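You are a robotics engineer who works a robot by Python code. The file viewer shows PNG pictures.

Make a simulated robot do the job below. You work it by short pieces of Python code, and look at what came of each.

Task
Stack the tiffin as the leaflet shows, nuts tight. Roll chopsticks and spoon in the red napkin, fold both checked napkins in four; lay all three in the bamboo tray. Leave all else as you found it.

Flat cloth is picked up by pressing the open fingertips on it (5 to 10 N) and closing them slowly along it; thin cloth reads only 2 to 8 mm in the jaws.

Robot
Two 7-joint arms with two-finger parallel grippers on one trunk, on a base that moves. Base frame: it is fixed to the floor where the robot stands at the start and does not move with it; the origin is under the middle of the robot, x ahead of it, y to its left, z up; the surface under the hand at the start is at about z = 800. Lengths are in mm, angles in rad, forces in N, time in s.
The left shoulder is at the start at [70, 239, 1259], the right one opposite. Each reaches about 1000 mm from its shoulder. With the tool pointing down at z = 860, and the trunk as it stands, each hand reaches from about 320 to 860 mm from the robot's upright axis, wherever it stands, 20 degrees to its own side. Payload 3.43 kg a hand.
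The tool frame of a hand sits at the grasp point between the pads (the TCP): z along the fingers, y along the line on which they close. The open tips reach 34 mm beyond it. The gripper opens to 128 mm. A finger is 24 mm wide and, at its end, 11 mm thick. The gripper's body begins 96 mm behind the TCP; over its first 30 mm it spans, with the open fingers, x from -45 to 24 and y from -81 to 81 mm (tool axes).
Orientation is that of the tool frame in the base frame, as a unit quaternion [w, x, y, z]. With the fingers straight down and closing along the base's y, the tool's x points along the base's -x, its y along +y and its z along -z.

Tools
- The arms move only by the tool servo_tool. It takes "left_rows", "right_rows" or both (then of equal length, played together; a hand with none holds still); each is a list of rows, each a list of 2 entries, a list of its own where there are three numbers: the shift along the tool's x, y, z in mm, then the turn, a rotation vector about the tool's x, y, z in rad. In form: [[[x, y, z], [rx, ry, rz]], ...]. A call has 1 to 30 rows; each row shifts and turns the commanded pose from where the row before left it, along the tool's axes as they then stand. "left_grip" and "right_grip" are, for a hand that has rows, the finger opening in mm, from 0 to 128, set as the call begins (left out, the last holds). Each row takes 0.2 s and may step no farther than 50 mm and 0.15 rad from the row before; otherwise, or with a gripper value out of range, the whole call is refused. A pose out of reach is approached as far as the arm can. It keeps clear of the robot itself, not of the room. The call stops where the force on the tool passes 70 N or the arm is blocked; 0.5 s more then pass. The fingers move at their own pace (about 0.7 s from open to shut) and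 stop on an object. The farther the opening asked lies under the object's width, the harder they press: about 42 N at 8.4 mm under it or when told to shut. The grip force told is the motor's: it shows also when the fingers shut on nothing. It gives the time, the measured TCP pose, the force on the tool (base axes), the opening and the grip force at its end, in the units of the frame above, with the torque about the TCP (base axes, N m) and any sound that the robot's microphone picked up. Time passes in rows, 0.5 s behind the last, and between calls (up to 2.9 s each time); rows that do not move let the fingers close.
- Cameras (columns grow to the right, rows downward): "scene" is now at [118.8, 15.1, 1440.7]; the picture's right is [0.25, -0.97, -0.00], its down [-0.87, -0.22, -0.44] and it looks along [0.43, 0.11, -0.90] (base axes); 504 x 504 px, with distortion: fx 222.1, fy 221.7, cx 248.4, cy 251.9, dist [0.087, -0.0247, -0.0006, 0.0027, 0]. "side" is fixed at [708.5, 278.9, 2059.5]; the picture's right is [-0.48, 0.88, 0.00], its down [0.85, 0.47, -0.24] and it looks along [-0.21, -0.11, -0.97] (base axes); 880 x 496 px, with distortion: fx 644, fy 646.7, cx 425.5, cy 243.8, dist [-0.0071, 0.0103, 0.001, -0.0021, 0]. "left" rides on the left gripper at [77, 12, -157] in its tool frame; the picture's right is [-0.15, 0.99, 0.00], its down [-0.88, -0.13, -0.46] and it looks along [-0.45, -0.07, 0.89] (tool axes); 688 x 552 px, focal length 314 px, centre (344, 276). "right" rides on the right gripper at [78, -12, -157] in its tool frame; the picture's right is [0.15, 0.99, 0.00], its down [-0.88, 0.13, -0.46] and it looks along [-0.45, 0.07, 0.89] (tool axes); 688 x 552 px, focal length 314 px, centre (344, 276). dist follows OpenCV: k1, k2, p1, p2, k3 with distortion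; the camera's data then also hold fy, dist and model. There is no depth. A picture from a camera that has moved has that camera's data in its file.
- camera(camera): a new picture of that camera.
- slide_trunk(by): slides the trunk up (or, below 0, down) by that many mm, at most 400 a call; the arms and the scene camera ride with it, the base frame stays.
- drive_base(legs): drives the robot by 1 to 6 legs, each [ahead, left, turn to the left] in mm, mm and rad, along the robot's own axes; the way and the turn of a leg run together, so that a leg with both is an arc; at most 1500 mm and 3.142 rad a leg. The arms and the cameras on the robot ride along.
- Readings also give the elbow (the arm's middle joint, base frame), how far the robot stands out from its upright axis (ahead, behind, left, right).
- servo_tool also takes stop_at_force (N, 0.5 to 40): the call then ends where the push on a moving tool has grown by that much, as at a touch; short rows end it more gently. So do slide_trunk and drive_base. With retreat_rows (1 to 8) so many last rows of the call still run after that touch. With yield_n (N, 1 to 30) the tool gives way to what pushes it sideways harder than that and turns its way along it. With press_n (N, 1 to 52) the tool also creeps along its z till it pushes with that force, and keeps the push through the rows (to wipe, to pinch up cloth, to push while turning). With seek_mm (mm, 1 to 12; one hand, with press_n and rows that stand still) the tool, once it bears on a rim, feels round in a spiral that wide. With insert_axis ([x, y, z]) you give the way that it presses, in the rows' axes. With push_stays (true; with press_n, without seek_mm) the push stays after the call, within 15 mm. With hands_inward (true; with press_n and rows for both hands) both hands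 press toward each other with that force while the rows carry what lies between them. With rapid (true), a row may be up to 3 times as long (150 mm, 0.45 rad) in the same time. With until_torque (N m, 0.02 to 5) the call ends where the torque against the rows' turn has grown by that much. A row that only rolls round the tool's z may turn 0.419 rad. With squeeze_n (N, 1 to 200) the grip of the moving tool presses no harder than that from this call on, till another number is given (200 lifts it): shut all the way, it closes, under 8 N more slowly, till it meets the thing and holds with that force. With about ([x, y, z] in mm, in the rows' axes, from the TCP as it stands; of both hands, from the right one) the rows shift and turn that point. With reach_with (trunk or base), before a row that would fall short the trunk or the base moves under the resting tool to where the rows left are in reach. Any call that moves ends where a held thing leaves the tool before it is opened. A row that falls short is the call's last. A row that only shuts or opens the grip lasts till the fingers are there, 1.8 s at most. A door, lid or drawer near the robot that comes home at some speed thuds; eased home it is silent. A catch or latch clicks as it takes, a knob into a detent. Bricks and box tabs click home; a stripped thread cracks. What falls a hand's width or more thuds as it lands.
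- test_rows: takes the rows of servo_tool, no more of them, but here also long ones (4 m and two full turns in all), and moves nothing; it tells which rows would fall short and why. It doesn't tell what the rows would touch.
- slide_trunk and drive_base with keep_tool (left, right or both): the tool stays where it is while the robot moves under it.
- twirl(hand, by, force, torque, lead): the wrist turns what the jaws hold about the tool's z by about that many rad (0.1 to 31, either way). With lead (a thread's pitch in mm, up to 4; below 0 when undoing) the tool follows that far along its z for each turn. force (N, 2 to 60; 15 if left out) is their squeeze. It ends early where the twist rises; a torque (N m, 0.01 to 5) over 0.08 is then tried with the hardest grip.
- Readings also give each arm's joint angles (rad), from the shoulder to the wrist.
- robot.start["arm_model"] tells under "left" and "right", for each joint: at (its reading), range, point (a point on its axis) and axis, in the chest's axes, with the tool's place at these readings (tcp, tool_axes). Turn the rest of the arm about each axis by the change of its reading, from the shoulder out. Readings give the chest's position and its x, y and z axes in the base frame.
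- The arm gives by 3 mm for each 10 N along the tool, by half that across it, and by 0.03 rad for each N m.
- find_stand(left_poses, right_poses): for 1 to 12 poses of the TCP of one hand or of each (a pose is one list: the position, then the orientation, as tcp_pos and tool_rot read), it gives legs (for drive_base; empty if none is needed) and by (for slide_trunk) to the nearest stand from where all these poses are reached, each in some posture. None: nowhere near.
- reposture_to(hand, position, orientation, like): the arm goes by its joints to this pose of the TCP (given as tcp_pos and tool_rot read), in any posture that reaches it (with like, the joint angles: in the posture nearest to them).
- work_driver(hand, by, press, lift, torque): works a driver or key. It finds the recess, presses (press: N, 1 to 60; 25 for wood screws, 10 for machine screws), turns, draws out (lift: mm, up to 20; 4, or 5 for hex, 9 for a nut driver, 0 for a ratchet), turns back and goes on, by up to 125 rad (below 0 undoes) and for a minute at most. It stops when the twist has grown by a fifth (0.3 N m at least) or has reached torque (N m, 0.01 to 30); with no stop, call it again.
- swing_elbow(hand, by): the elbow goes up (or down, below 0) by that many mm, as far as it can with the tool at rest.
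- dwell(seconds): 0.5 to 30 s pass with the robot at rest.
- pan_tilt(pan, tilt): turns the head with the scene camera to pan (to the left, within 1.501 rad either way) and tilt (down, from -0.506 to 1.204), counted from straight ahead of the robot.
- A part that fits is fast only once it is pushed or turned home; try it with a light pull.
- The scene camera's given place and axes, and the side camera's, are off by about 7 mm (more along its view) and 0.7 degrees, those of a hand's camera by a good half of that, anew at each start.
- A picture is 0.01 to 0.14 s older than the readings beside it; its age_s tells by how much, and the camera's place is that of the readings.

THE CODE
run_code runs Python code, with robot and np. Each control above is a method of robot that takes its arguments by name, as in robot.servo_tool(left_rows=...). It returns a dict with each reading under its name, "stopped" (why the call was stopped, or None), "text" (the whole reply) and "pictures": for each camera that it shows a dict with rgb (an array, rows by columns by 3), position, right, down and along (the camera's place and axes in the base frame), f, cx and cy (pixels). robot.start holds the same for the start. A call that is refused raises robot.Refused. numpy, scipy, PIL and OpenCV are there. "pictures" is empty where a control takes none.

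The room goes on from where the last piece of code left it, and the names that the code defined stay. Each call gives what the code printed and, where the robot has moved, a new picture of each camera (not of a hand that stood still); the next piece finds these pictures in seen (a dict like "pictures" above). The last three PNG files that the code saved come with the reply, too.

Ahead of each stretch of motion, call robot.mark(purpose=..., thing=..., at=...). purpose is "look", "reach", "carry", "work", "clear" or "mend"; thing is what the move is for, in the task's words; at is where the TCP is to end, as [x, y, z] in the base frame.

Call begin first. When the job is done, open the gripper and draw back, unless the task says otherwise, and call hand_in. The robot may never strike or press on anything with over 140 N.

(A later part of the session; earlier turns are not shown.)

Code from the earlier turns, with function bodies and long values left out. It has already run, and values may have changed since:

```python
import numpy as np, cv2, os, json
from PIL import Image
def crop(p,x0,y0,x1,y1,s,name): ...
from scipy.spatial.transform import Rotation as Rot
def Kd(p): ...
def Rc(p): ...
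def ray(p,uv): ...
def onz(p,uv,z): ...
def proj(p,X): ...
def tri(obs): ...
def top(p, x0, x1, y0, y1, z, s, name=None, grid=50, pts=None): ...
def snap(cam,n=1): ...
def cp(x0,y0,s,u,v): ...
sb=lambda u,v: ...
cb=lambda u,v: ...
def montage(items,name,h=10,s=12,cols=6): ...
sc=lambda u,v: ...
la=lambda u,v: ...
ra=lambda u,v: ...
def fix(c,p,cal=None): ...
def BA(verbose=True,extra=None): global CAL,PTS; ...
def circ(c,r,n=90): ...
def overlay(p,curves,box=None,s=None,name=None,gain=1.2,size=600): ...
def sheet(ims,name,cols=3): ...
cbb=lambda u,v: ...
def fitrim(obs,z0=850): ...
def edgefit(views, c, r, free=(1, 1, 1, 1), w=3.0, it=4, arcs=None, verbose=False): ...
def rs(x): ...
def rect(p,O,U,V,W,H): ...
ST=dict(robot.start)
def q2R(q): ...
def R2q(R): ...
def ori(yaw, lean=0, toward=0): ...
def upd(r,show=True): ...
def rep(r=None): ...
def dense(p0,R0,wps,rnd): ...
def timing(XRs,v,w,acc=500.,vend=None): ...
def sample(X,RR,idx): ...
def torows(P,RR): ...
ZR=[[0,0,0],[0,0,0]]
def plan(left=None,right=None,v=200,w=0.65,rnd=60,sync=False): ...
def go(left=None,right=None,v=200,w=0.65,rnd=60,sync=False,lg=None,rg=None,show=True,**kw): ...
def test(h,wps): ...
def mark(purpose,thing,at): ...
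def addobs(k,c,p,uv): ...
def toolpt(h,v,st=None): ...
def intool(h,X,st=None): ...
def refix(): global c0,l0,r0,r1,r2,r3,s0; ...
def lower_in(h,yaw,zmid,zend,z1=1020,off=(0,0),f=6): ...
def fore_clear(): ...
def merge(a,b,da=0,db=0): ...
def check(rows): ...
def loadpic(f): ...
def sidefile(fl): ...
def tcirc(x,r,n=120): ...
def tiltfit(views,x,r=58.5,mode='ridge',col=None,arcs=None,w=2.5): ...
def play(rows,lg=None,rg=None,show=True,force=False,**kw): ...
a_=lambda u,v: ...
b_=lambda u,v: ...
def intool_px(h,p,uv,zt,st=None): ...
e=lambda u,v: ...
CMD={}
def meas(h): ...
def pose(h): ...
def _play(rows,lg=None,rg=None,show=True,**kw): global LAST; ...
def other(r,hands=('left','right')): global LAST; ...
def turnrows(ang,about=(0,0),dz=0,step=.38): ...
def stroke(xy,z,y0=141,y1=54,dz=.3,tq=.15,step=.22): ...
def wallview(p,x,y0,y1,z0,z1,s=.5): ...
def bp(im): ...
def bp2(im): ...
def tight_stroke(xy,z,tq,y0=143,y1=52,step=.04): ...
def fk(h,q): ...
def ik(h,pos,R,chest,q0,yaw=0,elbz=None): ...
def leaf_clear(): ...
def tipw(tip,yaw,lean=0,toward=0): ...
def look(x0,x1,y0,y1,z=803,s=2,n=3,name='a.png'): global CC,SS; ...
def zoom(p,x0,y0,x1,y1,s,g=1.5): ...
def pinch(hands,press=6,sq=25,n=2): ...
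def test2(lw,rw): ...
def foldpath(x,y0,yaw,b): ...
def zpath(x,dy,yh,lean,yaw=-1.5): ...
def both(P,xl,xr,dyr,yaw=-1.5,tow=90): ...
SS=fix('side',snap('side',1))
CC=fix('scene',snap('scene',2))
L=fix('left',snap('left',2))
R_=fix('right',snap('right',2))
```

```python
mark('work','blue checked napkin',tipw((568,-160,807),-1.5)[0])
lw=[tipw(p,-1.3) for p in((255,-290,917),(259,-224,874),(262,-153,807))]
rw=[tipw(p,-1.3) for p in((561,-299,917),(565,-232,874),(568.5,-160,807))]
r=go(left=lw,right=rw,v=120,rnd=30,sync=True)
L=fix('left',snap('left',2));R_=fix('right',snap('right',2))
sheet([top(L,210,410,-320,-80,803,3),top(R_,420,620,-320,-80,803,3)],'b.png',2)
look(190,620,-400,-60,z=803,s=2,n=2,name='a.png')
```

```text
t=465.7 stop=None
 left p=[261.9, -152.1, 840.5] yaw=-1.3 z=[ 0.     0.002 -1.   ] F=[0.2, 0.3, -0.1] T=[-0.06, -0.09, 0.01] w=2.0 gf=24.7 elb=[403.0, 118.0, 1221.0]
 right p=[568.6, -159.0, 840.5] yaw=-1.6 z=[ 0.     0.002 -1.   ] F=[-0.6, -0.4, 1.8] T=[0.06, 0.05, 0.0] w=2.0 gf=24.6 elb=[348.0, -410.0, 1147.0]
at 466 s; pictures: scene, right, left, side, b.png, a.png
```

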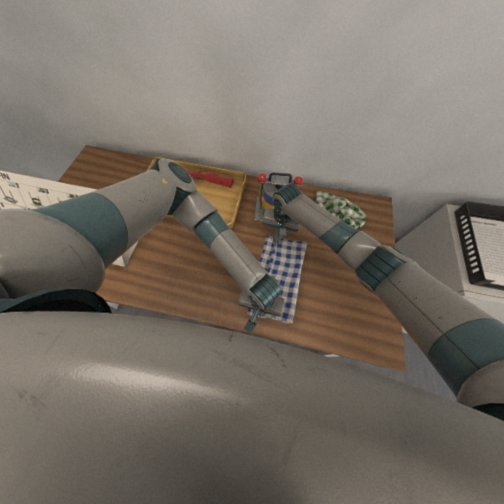

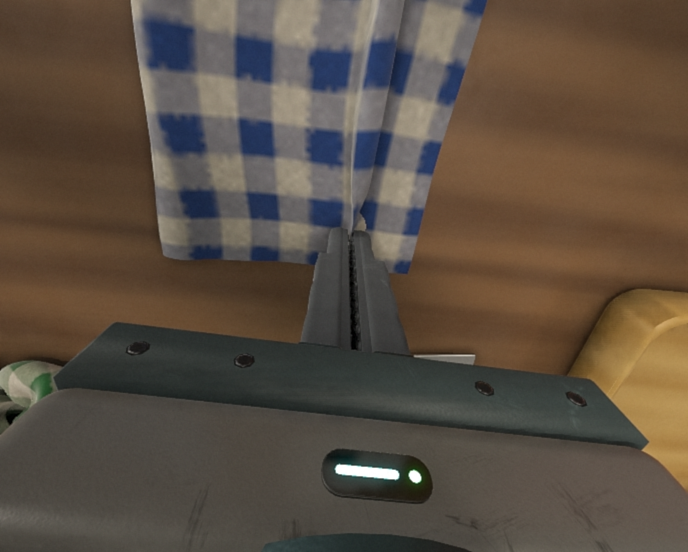

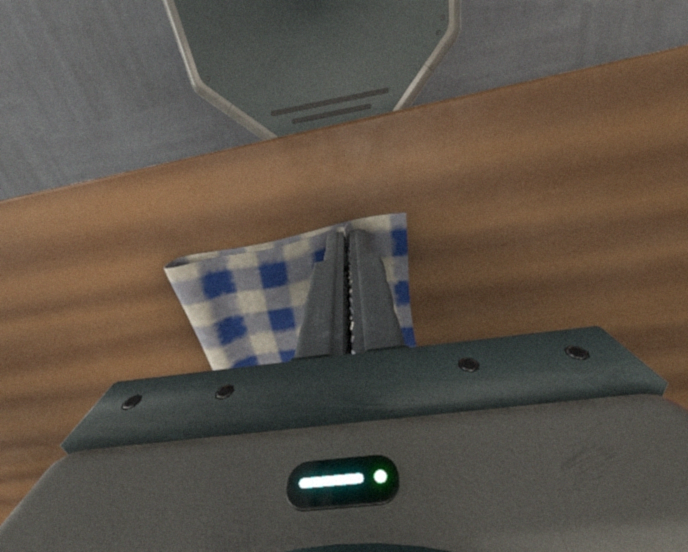

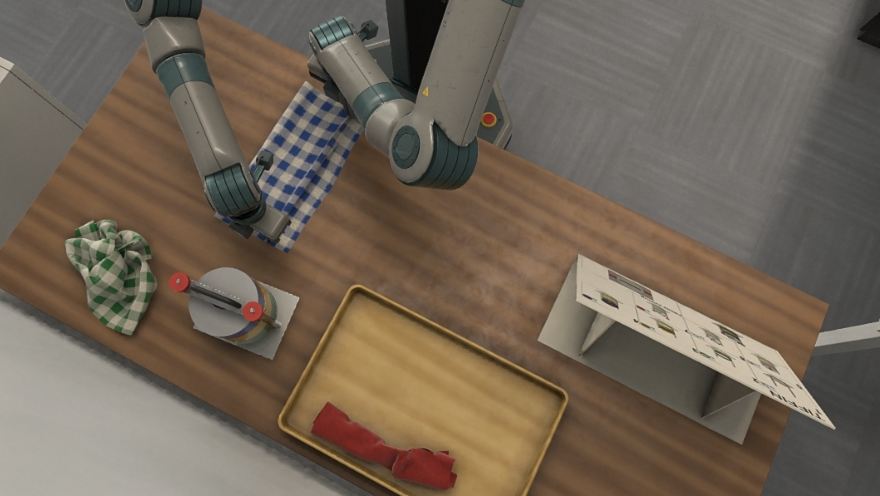

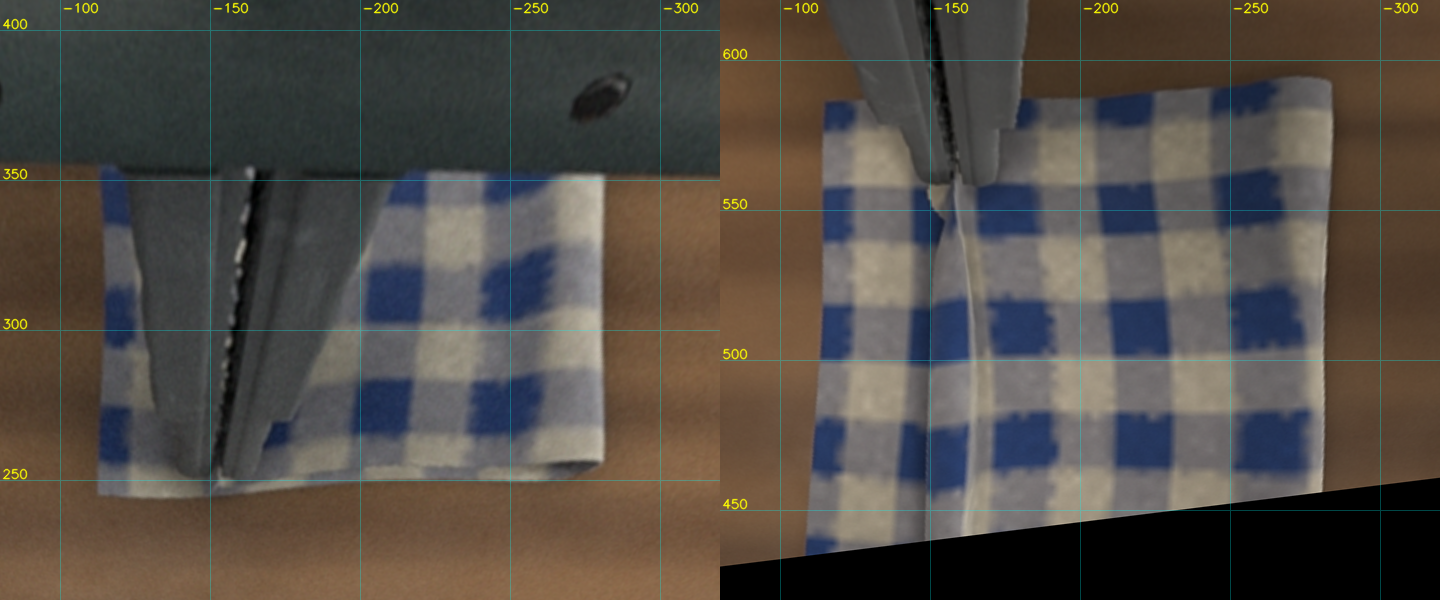

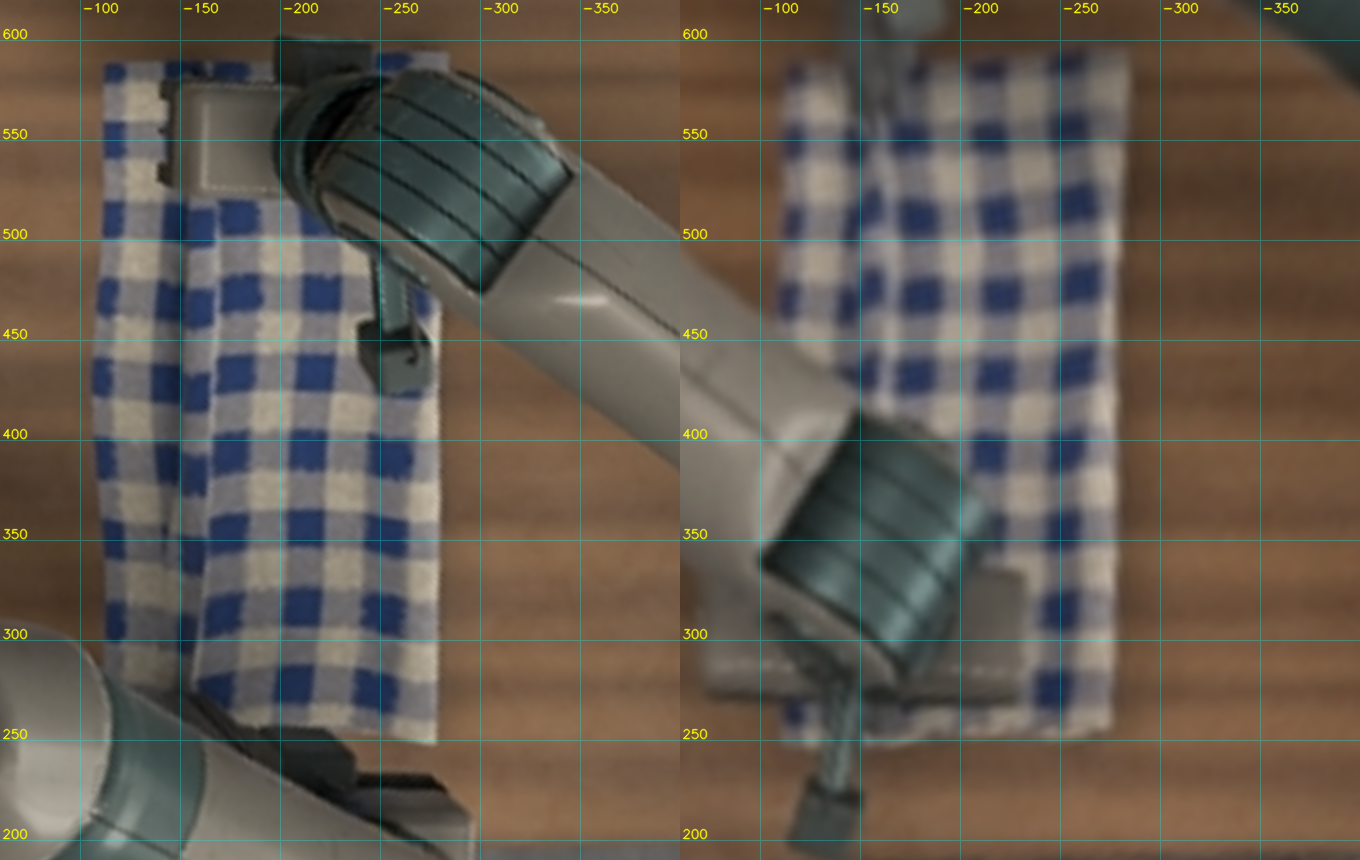

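```python
R_=fix('right',snap('right',4));SS=fix('side',snap('side',4))
sheet([cv2.resize(R_['rgb'][0:290,250:490],None,fx=3.4,fy=3.4,interpolation=cv2.INTER_CUBIC),cv2.resize(SS['rgb'][100:260,240:380],None,fx=6.16,fy=6.16,interpolation=cv2.INTER_CUBIC)],'a.png',2)
```

```text
at 466 s; pictures: a.png
```

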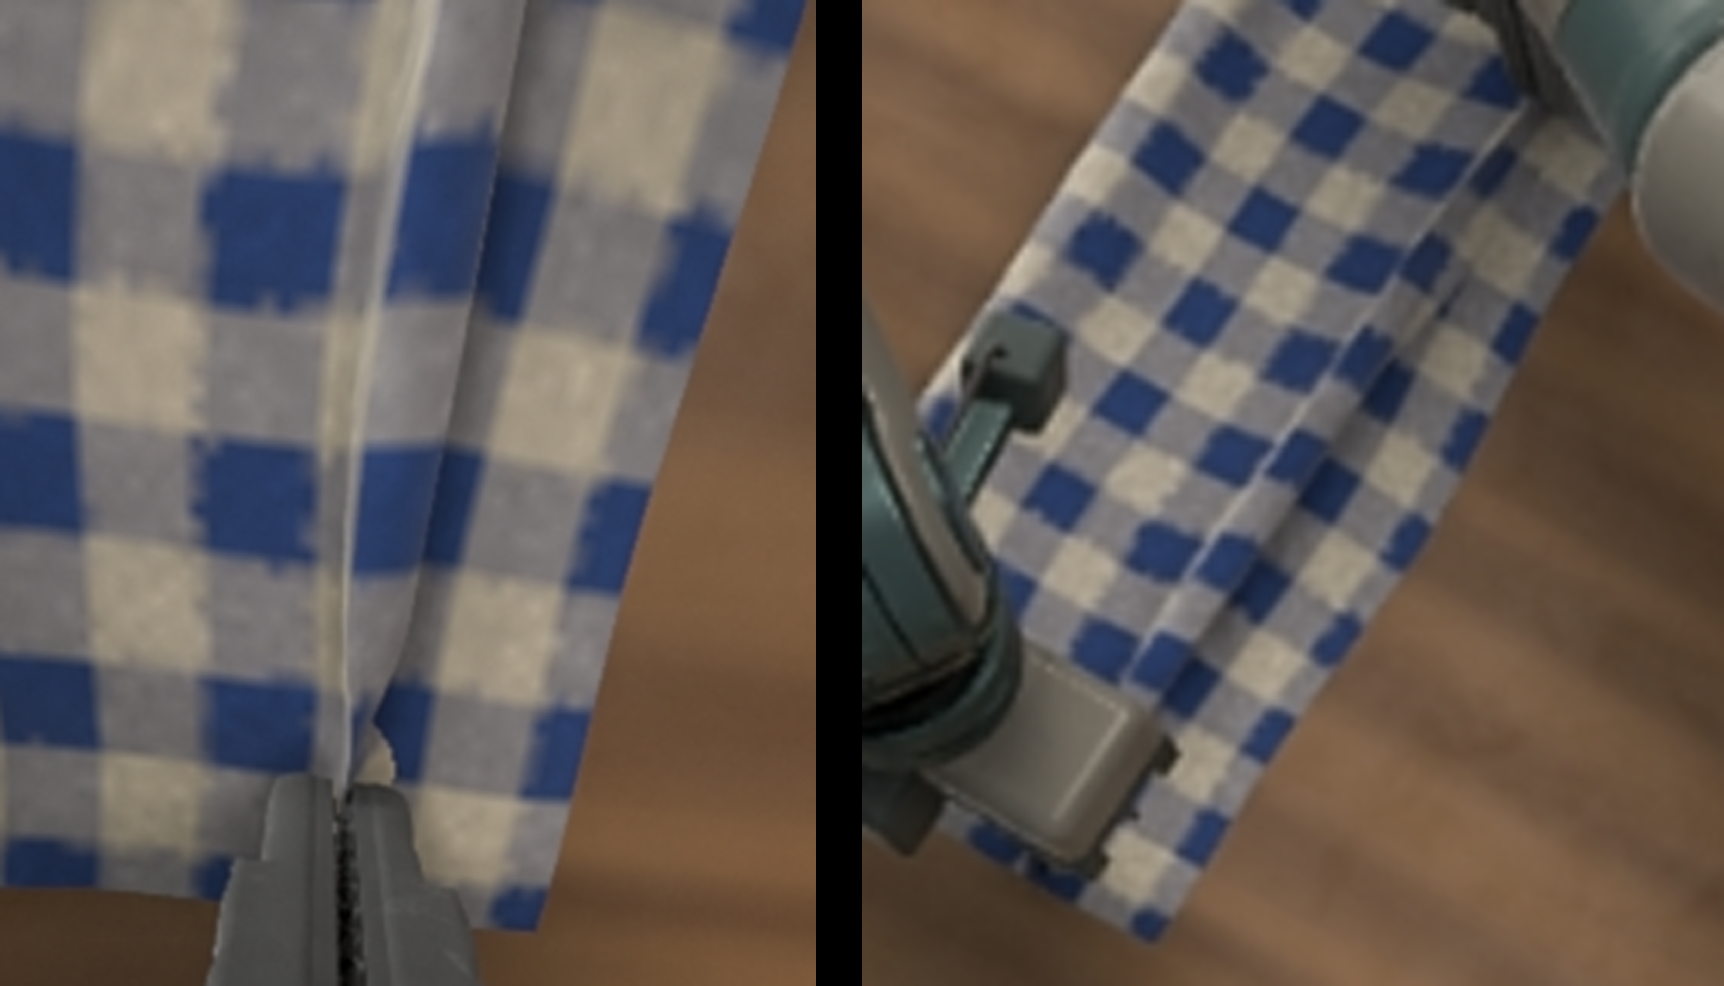

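```python
mark('work','blue checked napkin',(568.5,-140,837))
lw=[tipw(p,-1.3) for p in((262,-142,819),(262,-134,816),(262,-137.5,805))]
rw=[tipw(p,-1.3) for p in((568.5,-147,819),(568.5,-137,816),(568.5,-140.5,805))]
r=go(left=lw,right=rw,v=60,rnd=6,sync=True,show=False)
r=play({h:[ZR]*2 for h in('left','right')},press_n=3,force=True)
R1=fix('right',snap('right',2))
r=play({h:[ZR]*2 for h in('left','right')},lg=38,rg=38,press_n=3,force=True)
L=fix('left',snap('left',2));R_=fix('right',snap('right',2))
sheet([top(R1,420,620,-320,-80,803,2.5),top(L,210,410,-320,-80,803,2.5),top(R_,420,620,-320,-80,803,2.5)],'b.png',3)
look(190,620,-400,-60,z=803,s=2,n=2,name='a.png')
```

```text
t=467.7 stop=None
 left p=[262.6, -136.7, 838.5] yaw=-1.3 z=[ 0.002  0.002 -1.   ] F=[0.9, 1.0, 1.9] T=[-0.1, -0.1, 0.01] w=2.0 gf=23.9 elb=[400.0, 133.0, 1221.0]
 right p=[568.5, -139.6, 838.7] yaw=-1.1 z=[-0.004  0.002 -1.   ] F=[-1.4, -0.1, 2.8] T=[-0.01, -0.05, 0.02] w=2.0 gf=24.5 elb=[350.0, -390.0, 1149.0]
t=468.7 stop=None
 left p=[262.3, -136.7, 837.3] yaw=-1.3 z=[ 0.     0.002 -1.   ] F=[-0.7, 0.2, 0.1] T=[-0.06, -0.12, 0.02] w=38.0 gf=0.1 elb=[400.0, 133.0, 1220.0]
 right p=[568.7, -139.6, 837.3] yaw=-1.1 z=[-0.006  0.    -1.   ] F=[-0.4, 0.5, 0.8] T=[-0.09, -0.1, 0.01] w=38.0 gf=0.2 elb=[349.0, -390.0, 1149.0]
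at 469 s; pictures: scene, right, left, side, b.png, a.png
```

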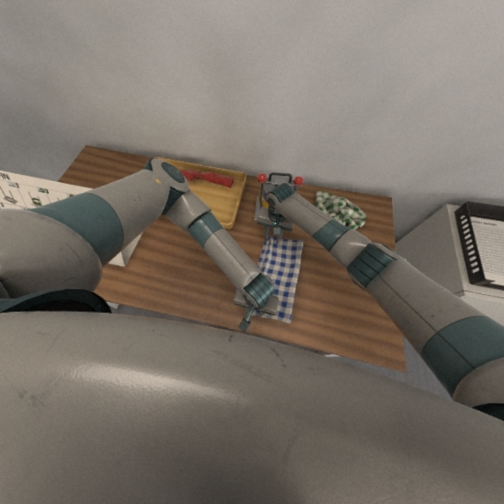

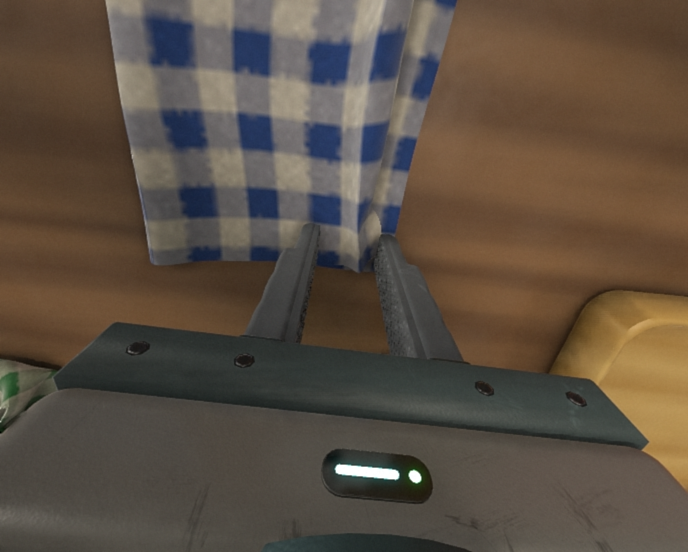

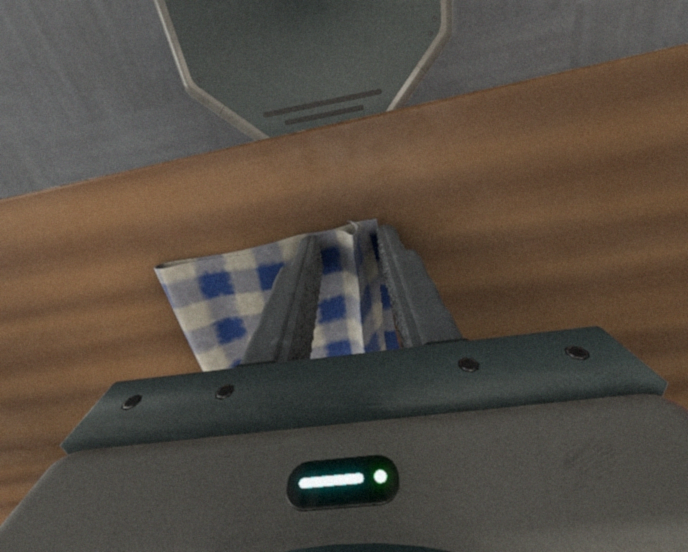

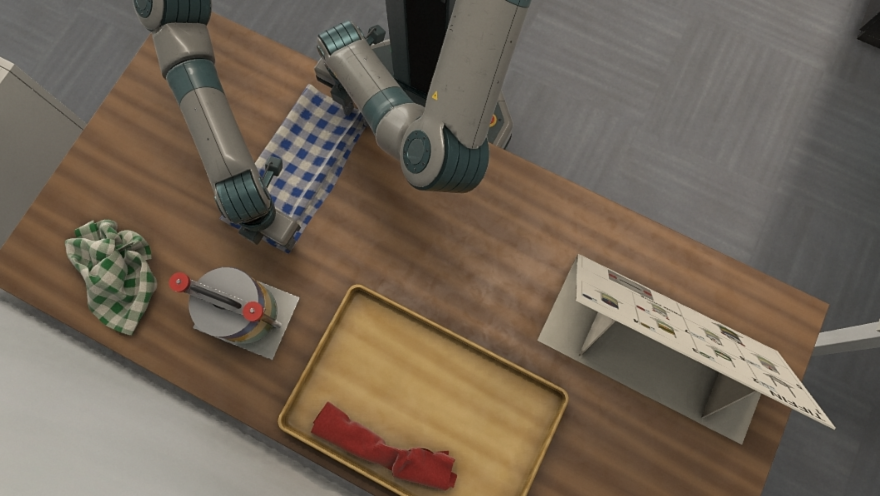

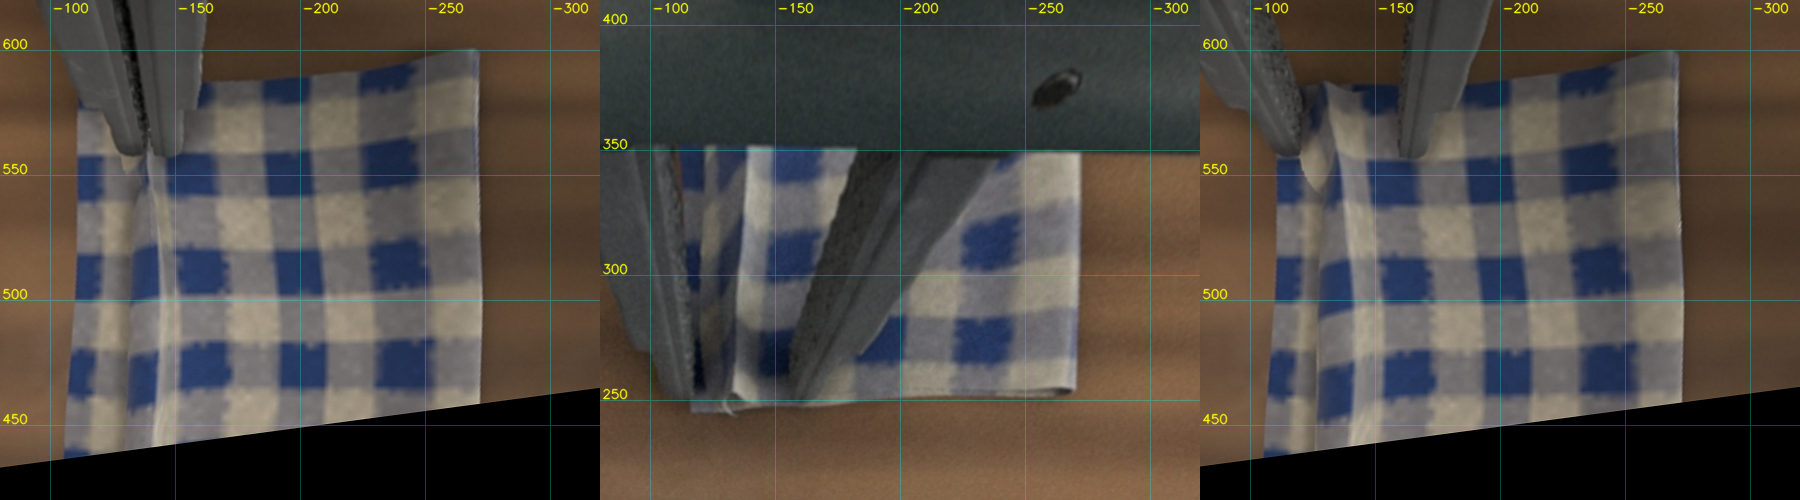

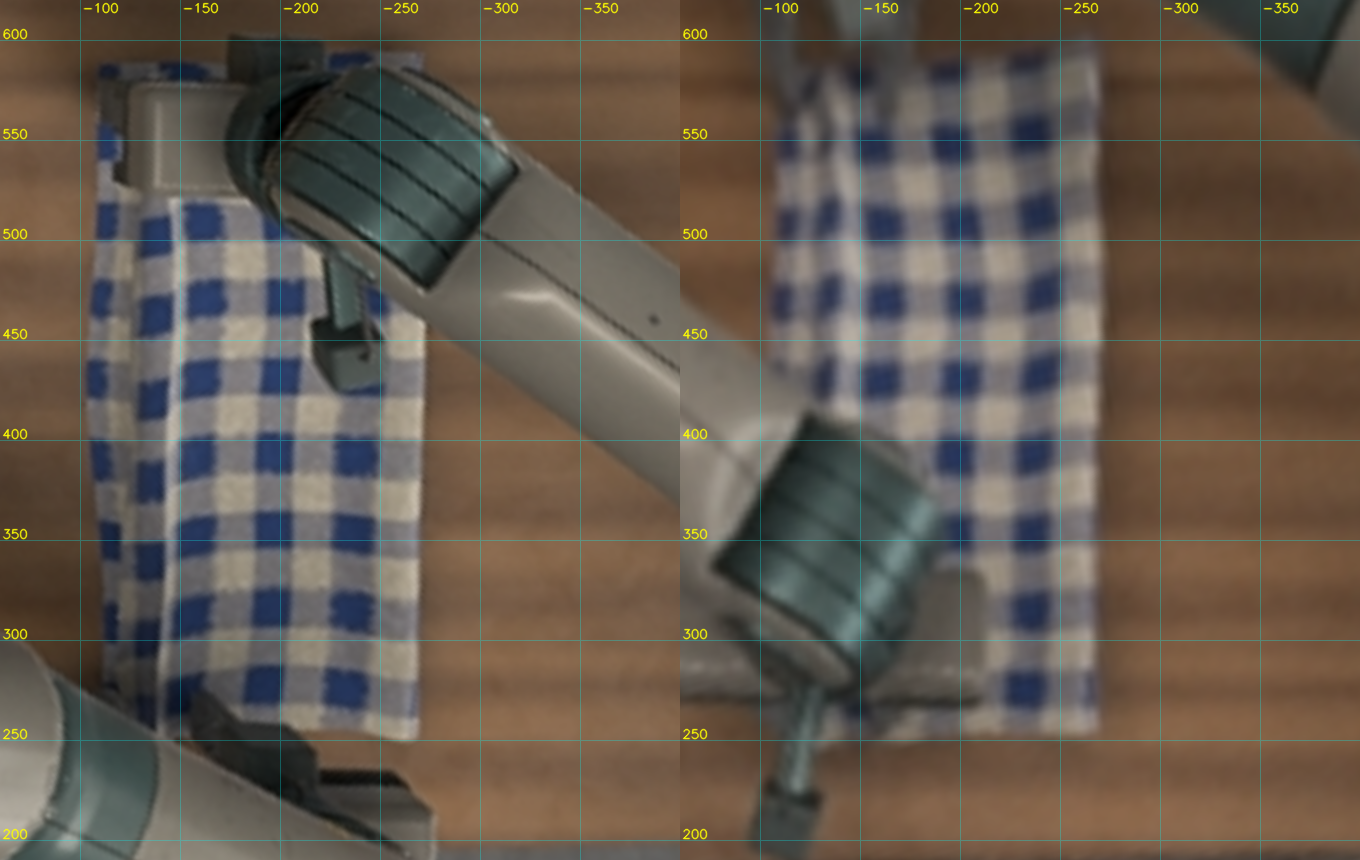

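```python
mark('work','blue checked napkin',(568.5,-140,836))
r=play({h:[ZR]*3 for h in('left','right')},press_n=5,force=True)
r=play({h:[ZR]*2 for h in('left','right')},lg=72,rg=72,force=True)
L=fix('left',snap('left',2));R_=fix('right',snap('right',2))
sheet([top(L,210,410,-320,-80,803,3),top(R_,420,620,-320,-80,803,3)],'b.png',2)
look(190,620,-400,-60,z=803,s=2,n=2,name='a.png')
```

```text
t=469.7 stop=None
 left p=[262.2, -137.0, 835.7] yaw=-1.4 z=[ 0.002 -0.002 -1.   ] F=[0.2, 2.2, 9.2] T=[-0.21, -0.06, 0.04] w=38.0 gf=0.2 elb=[399.0, 134.0, 1219.0]
 right p=[568.7, -139.3, 836.1] yaw=-1.1 z=[-0.004  0.    -1.   ] F=[-0.5, -0.7, 5.5] T=[-0.07, -0.11, 0.01] w=38.0 gf=0.1 elb=[349.0, -388.0, 1149.0]
t=472.1 stop=None
 left p=[262.1, -137.0, 835.9] yaw=-1.4 z=[-0.    -0.006 -1.   ] F=[-0.4, 0.4, 0.6] T=[-0.1, -0.06, 0.03] w=72.0 gf=0.1 elb=[398.0, 135.0, 1219.0]
 right p=[568.6, -141.0, 836.6] yaw=-1.1 z=[-0.006  0.    -1.   ] F=[-0.5, -0.1, 0.8] T=[0.05, -0.1, -0.01] w=72.0 gf=0.0 elb=[349.0, -390.0, 1149.0]
at 472 s; pictures: scene, right, left, side, b.png, a.png
```

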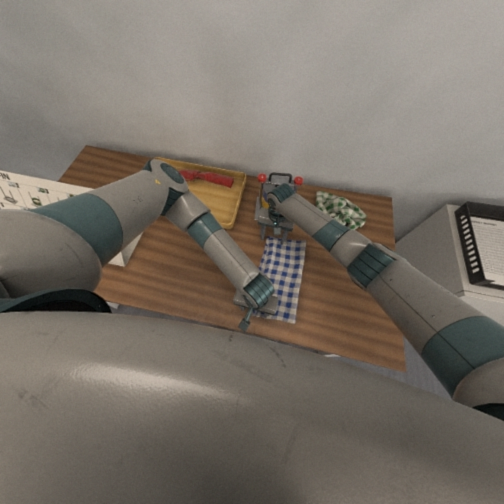

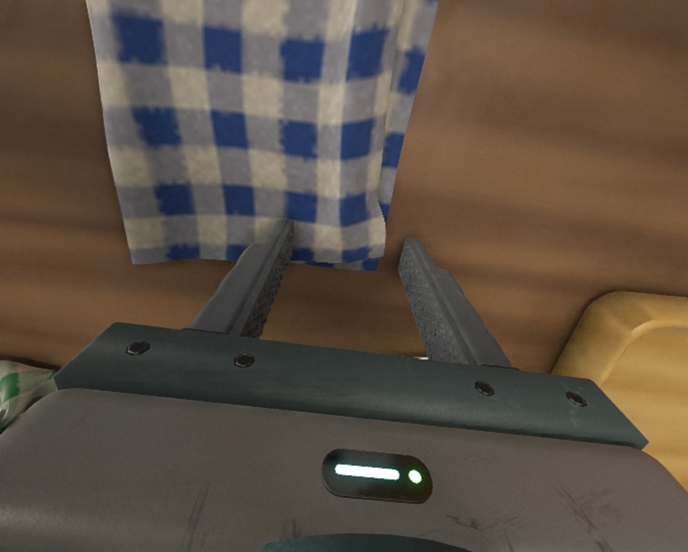

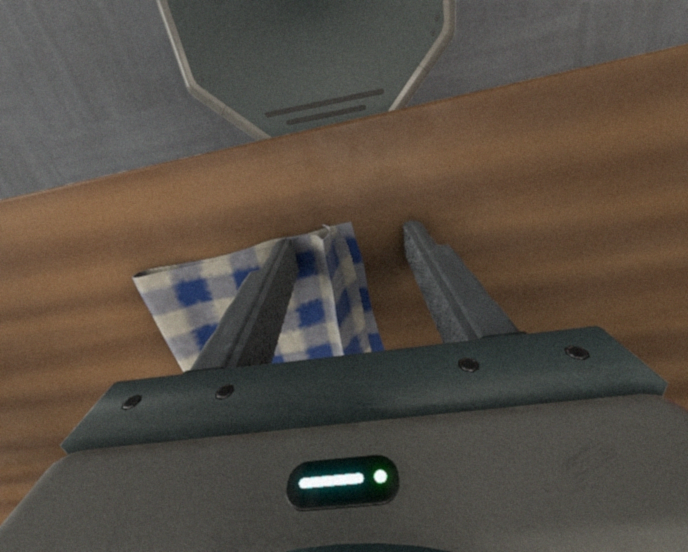

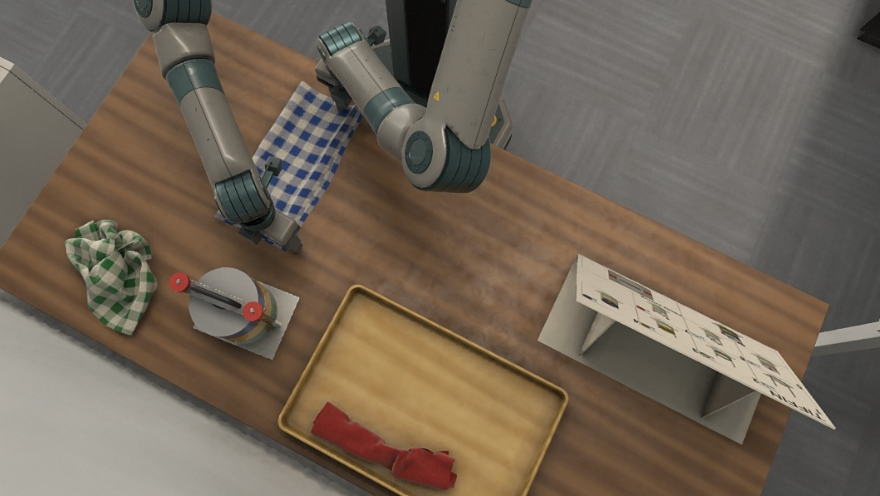

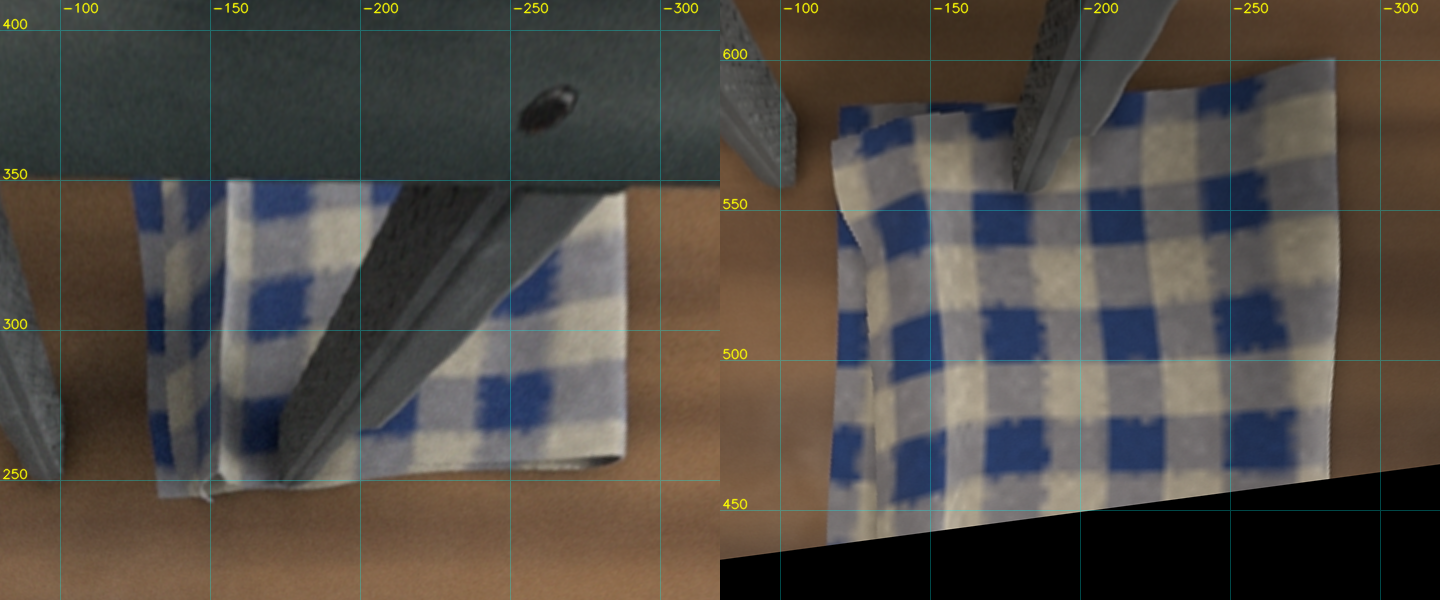

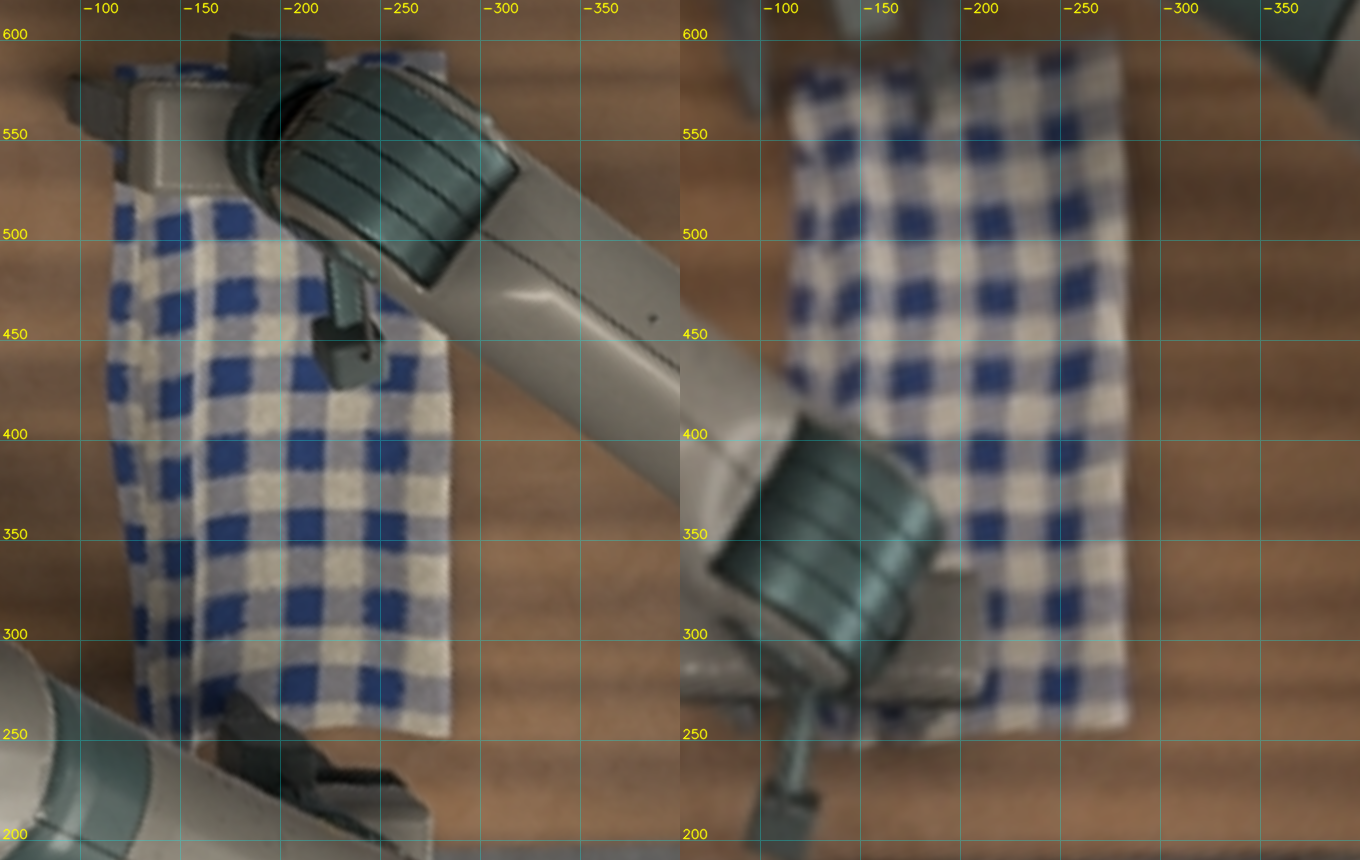

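```python
for sep,ln in ((130,0),(130,4),(130,7),(130,10),(140,0),(140,4)):
    yl=-203+sep/2;yr=-203-sep/2
    lw=[tipw((262,-137,850),-1.3),tipw((400,-110,880),-60),tipw((562,yl,840),-90,ln,-90),tipw((562,yl,802),-90,ln,-90)]
    rw=[tipw((568,-141,850),-1.1),tipw((562,-270,880),60),tipw((562,yr,840),90,ln,90),tipw((562,yr,802),90,ln,90)]
    print(sep,ln,test2(lw,rw)[:200])
for uv in ((818,338),(879,328),(818,346)):
    print(uv,[np.round(onz(SS,uv,z)) for z in (0,100,400,700)])
Image.fromarray(SS['rgb'][180:496,640:880]).resize((720,948),Image.LANCZOS).save('s.png')
Image.fromarray(CC['rgb'][240:400,60:420]).resize((1440,640),Image.LANCZOS).save('c.png')
```

```text
130 0 every row is in reach
130 4 every row is in reach
130 7 every row is in reach
130 10 every row is in reach
140 0 every row is in reach
140 4 every row is in reach
(818, 338) [array([ -68., 1263.,    0.]), array([ -30., 1215.,  100.]), array([  84., 1071.,  400.]), array([197., 927., 700.])]
(879, 328) [array([-192., 1422.,    0.]), array([-148., 1367.,  100.]), array([ -16., 1200.,  400.]), array([ 116., 1032.,  700.])]
(818, 346) [array([ -44., 1272.,    0.]), array([  -7., 1224.,  100.]), array([ 103., 1078.,  400.]), array([213., 933., 700.])]
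at 472 s; pictures: scene, side, s.png, c.png
```

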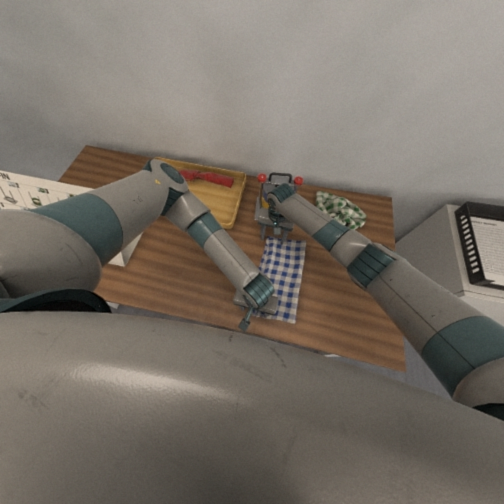

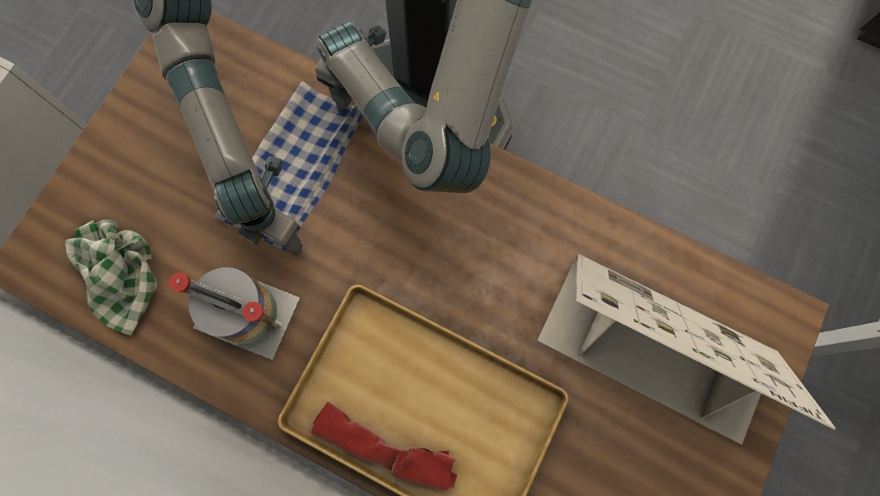

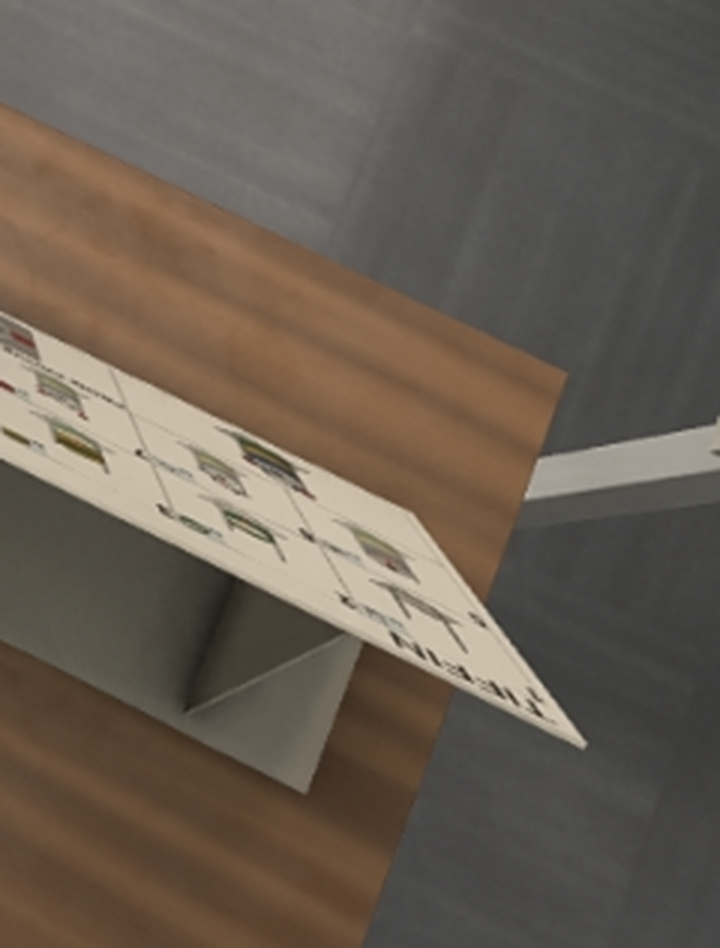

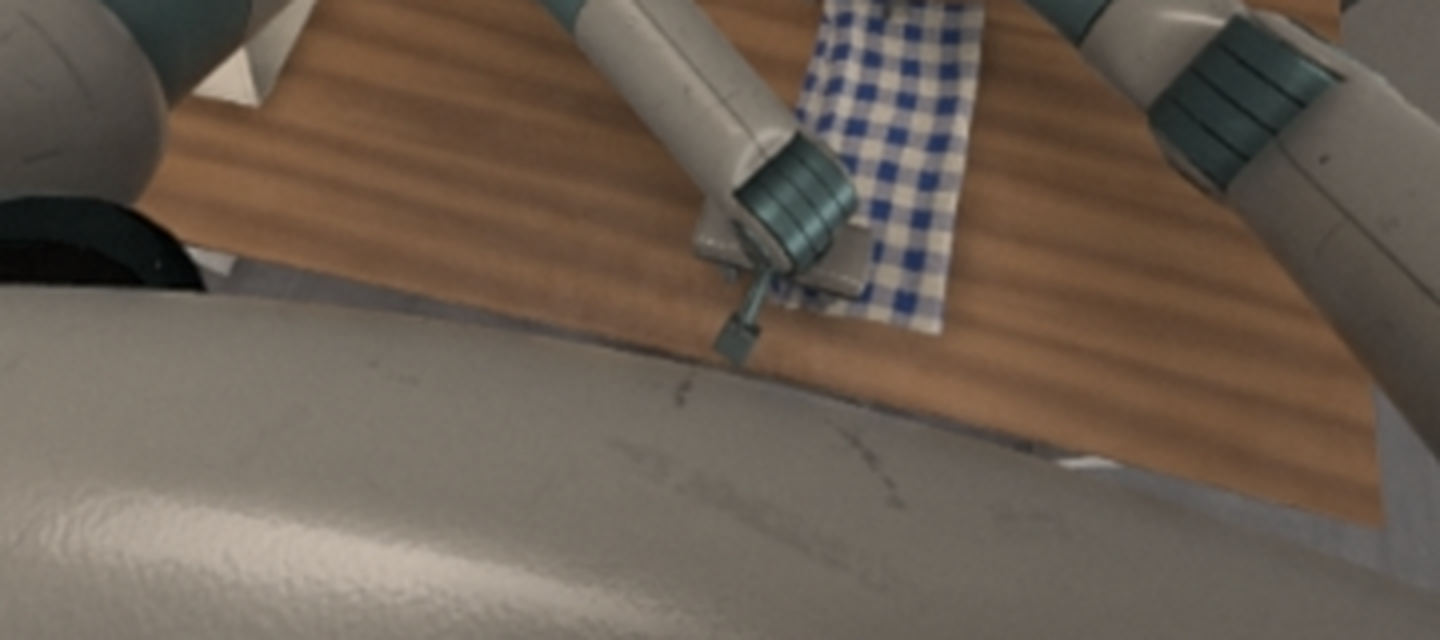

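```python
CMD.pop('left',None);CMD.pop('right',None)
mark('reach','blue checked napkin',(560,-268,868))
a=plan(left=[tipw((263,-137,838),-3),tipw((390,-125,868),-62,3,-90),tipw((500,-130,858),-87,5,-90),tipw((553,-138,838),-87,5,-90)],v=150,w=0.65,rnd=25)
b=plan(right=[tipw((567,-145,836),2),tipw((562,-235,855),55,3,90),tipw((560,-268,838),93,5,90)],v=150,w=0.7,rnd=25)
print(len(a['left']),len(b['right']))
rows=merge(a,b)
# open fingers first leave the cloth, then narrow to 40
r=play({h:rows[h][:3] for h in rows},show=False) if False else None
import itertools
def sim(rows):
    out={}
    for h in rows:
        p,R=pose(h);P=[]
        for d,w in rows[h]:
            p=p+R.apply(d);R=R*Rot.from_rotvec(w);P.append((p,R))
        out[h]=P
    return out
S=sim(rows)
for (pl,Rl),(pr,Rr) in zip(S['left'],S['right']):
    print(np.round(pl),np.round(pr),round(np.linalg.norm((pl-Rl.apply([0,0,120]))-(pr-Rr.apply([0,0,120])))),round(np.degrees(np.arctan2(*Rl.apply([-1,0,0])[1::-1]))),round(np.degrees(np.arctan2(*Rr.apply([-1,0,0])[1::-1]))))
```

```text
17 14
[ 262. -137.  845.] [ 568. -142.  847.] 306 -2 0
[ 269. -136.  869.] [ 567. -152.  868.] 298 -3 3
[ 279. -135.  875.] [ 566. -162.  873.] 288 -10 11
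[ 294. -134.  879.] [ 565. -175.  876.] 275 -17 19
[ 309. -132.  883.] [ 565. -189.  879.] 263 -24 27
[ 324. -130.  886.] [ 564. -203.  882.] 253 -31 35
[ 339. -129.  890.] [ 563. -216.  885.] 244 -38 43
[ 355. -127.  894.] [ 562. -229.  886.] 237 -45 51
[ 370. -125.  897.] [ 562. -239.  885.] 230 -53 59
[ 385. -124.  900.] [ 561. -248.  883.] 224 -60 67
[ 409. -124.  900.] [ 561. -255.  880.] 212 -66 75
[ 438. -125.  898.] [ 561. -262.  876.] 199 -73 83
[ 466. -126.  895.] [ 560. -269.  873.] 189 -79 90
[ 494. -127.  891.] [ 560. -271.  872.] 178 -86 93
[ 522. -130.  884.] [ 560. -271.  872.] 167 -87 93
[ 545. -134.  875.] [ 560. -271.  872.] 159 -87 93
[ 553. -135.  872.] [ 560. -271.  872.] 157 -87 93
at 472 s; pictures: none, as the robot has not moved
```

```python
r=play(rows)
L=fix('left',snap('left',3));R_=fix('right',snap('right',3))
sheet([top(L,500,620,-200,-80,803,5,grid=10),top(R_,500,620,-330,-210,803,5,grid=10)],'b.png',2)
look(190,620,-400,-60,z=803,s=2,n=2,name='a.png')
```

```text
t=476.1 stop=None
 left p=[553.3, -136.4, 867.8] yaw=-86.9 z=[-0.003 -0.082 -0.997] F=[-0.3, 0.1, -0.4] T=[-0.04, -0.05, 0.02] w=72.0 gf=0.0 elb=[446.0, 128.0, 1315.0]
 right p=[558.9, -271.6, 869.1] yaw=93.0 z=[ 0.008  0.084 -0.996] F=[-0.4, 0.2, 0.9] T=[-0.04, -0.07, 0.0] w=72.0 gf=0.0 elb=[359.0, -554.0, 1198.0]
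at 476 s; pictures: scene, right, left, side, b.png, a.png
```

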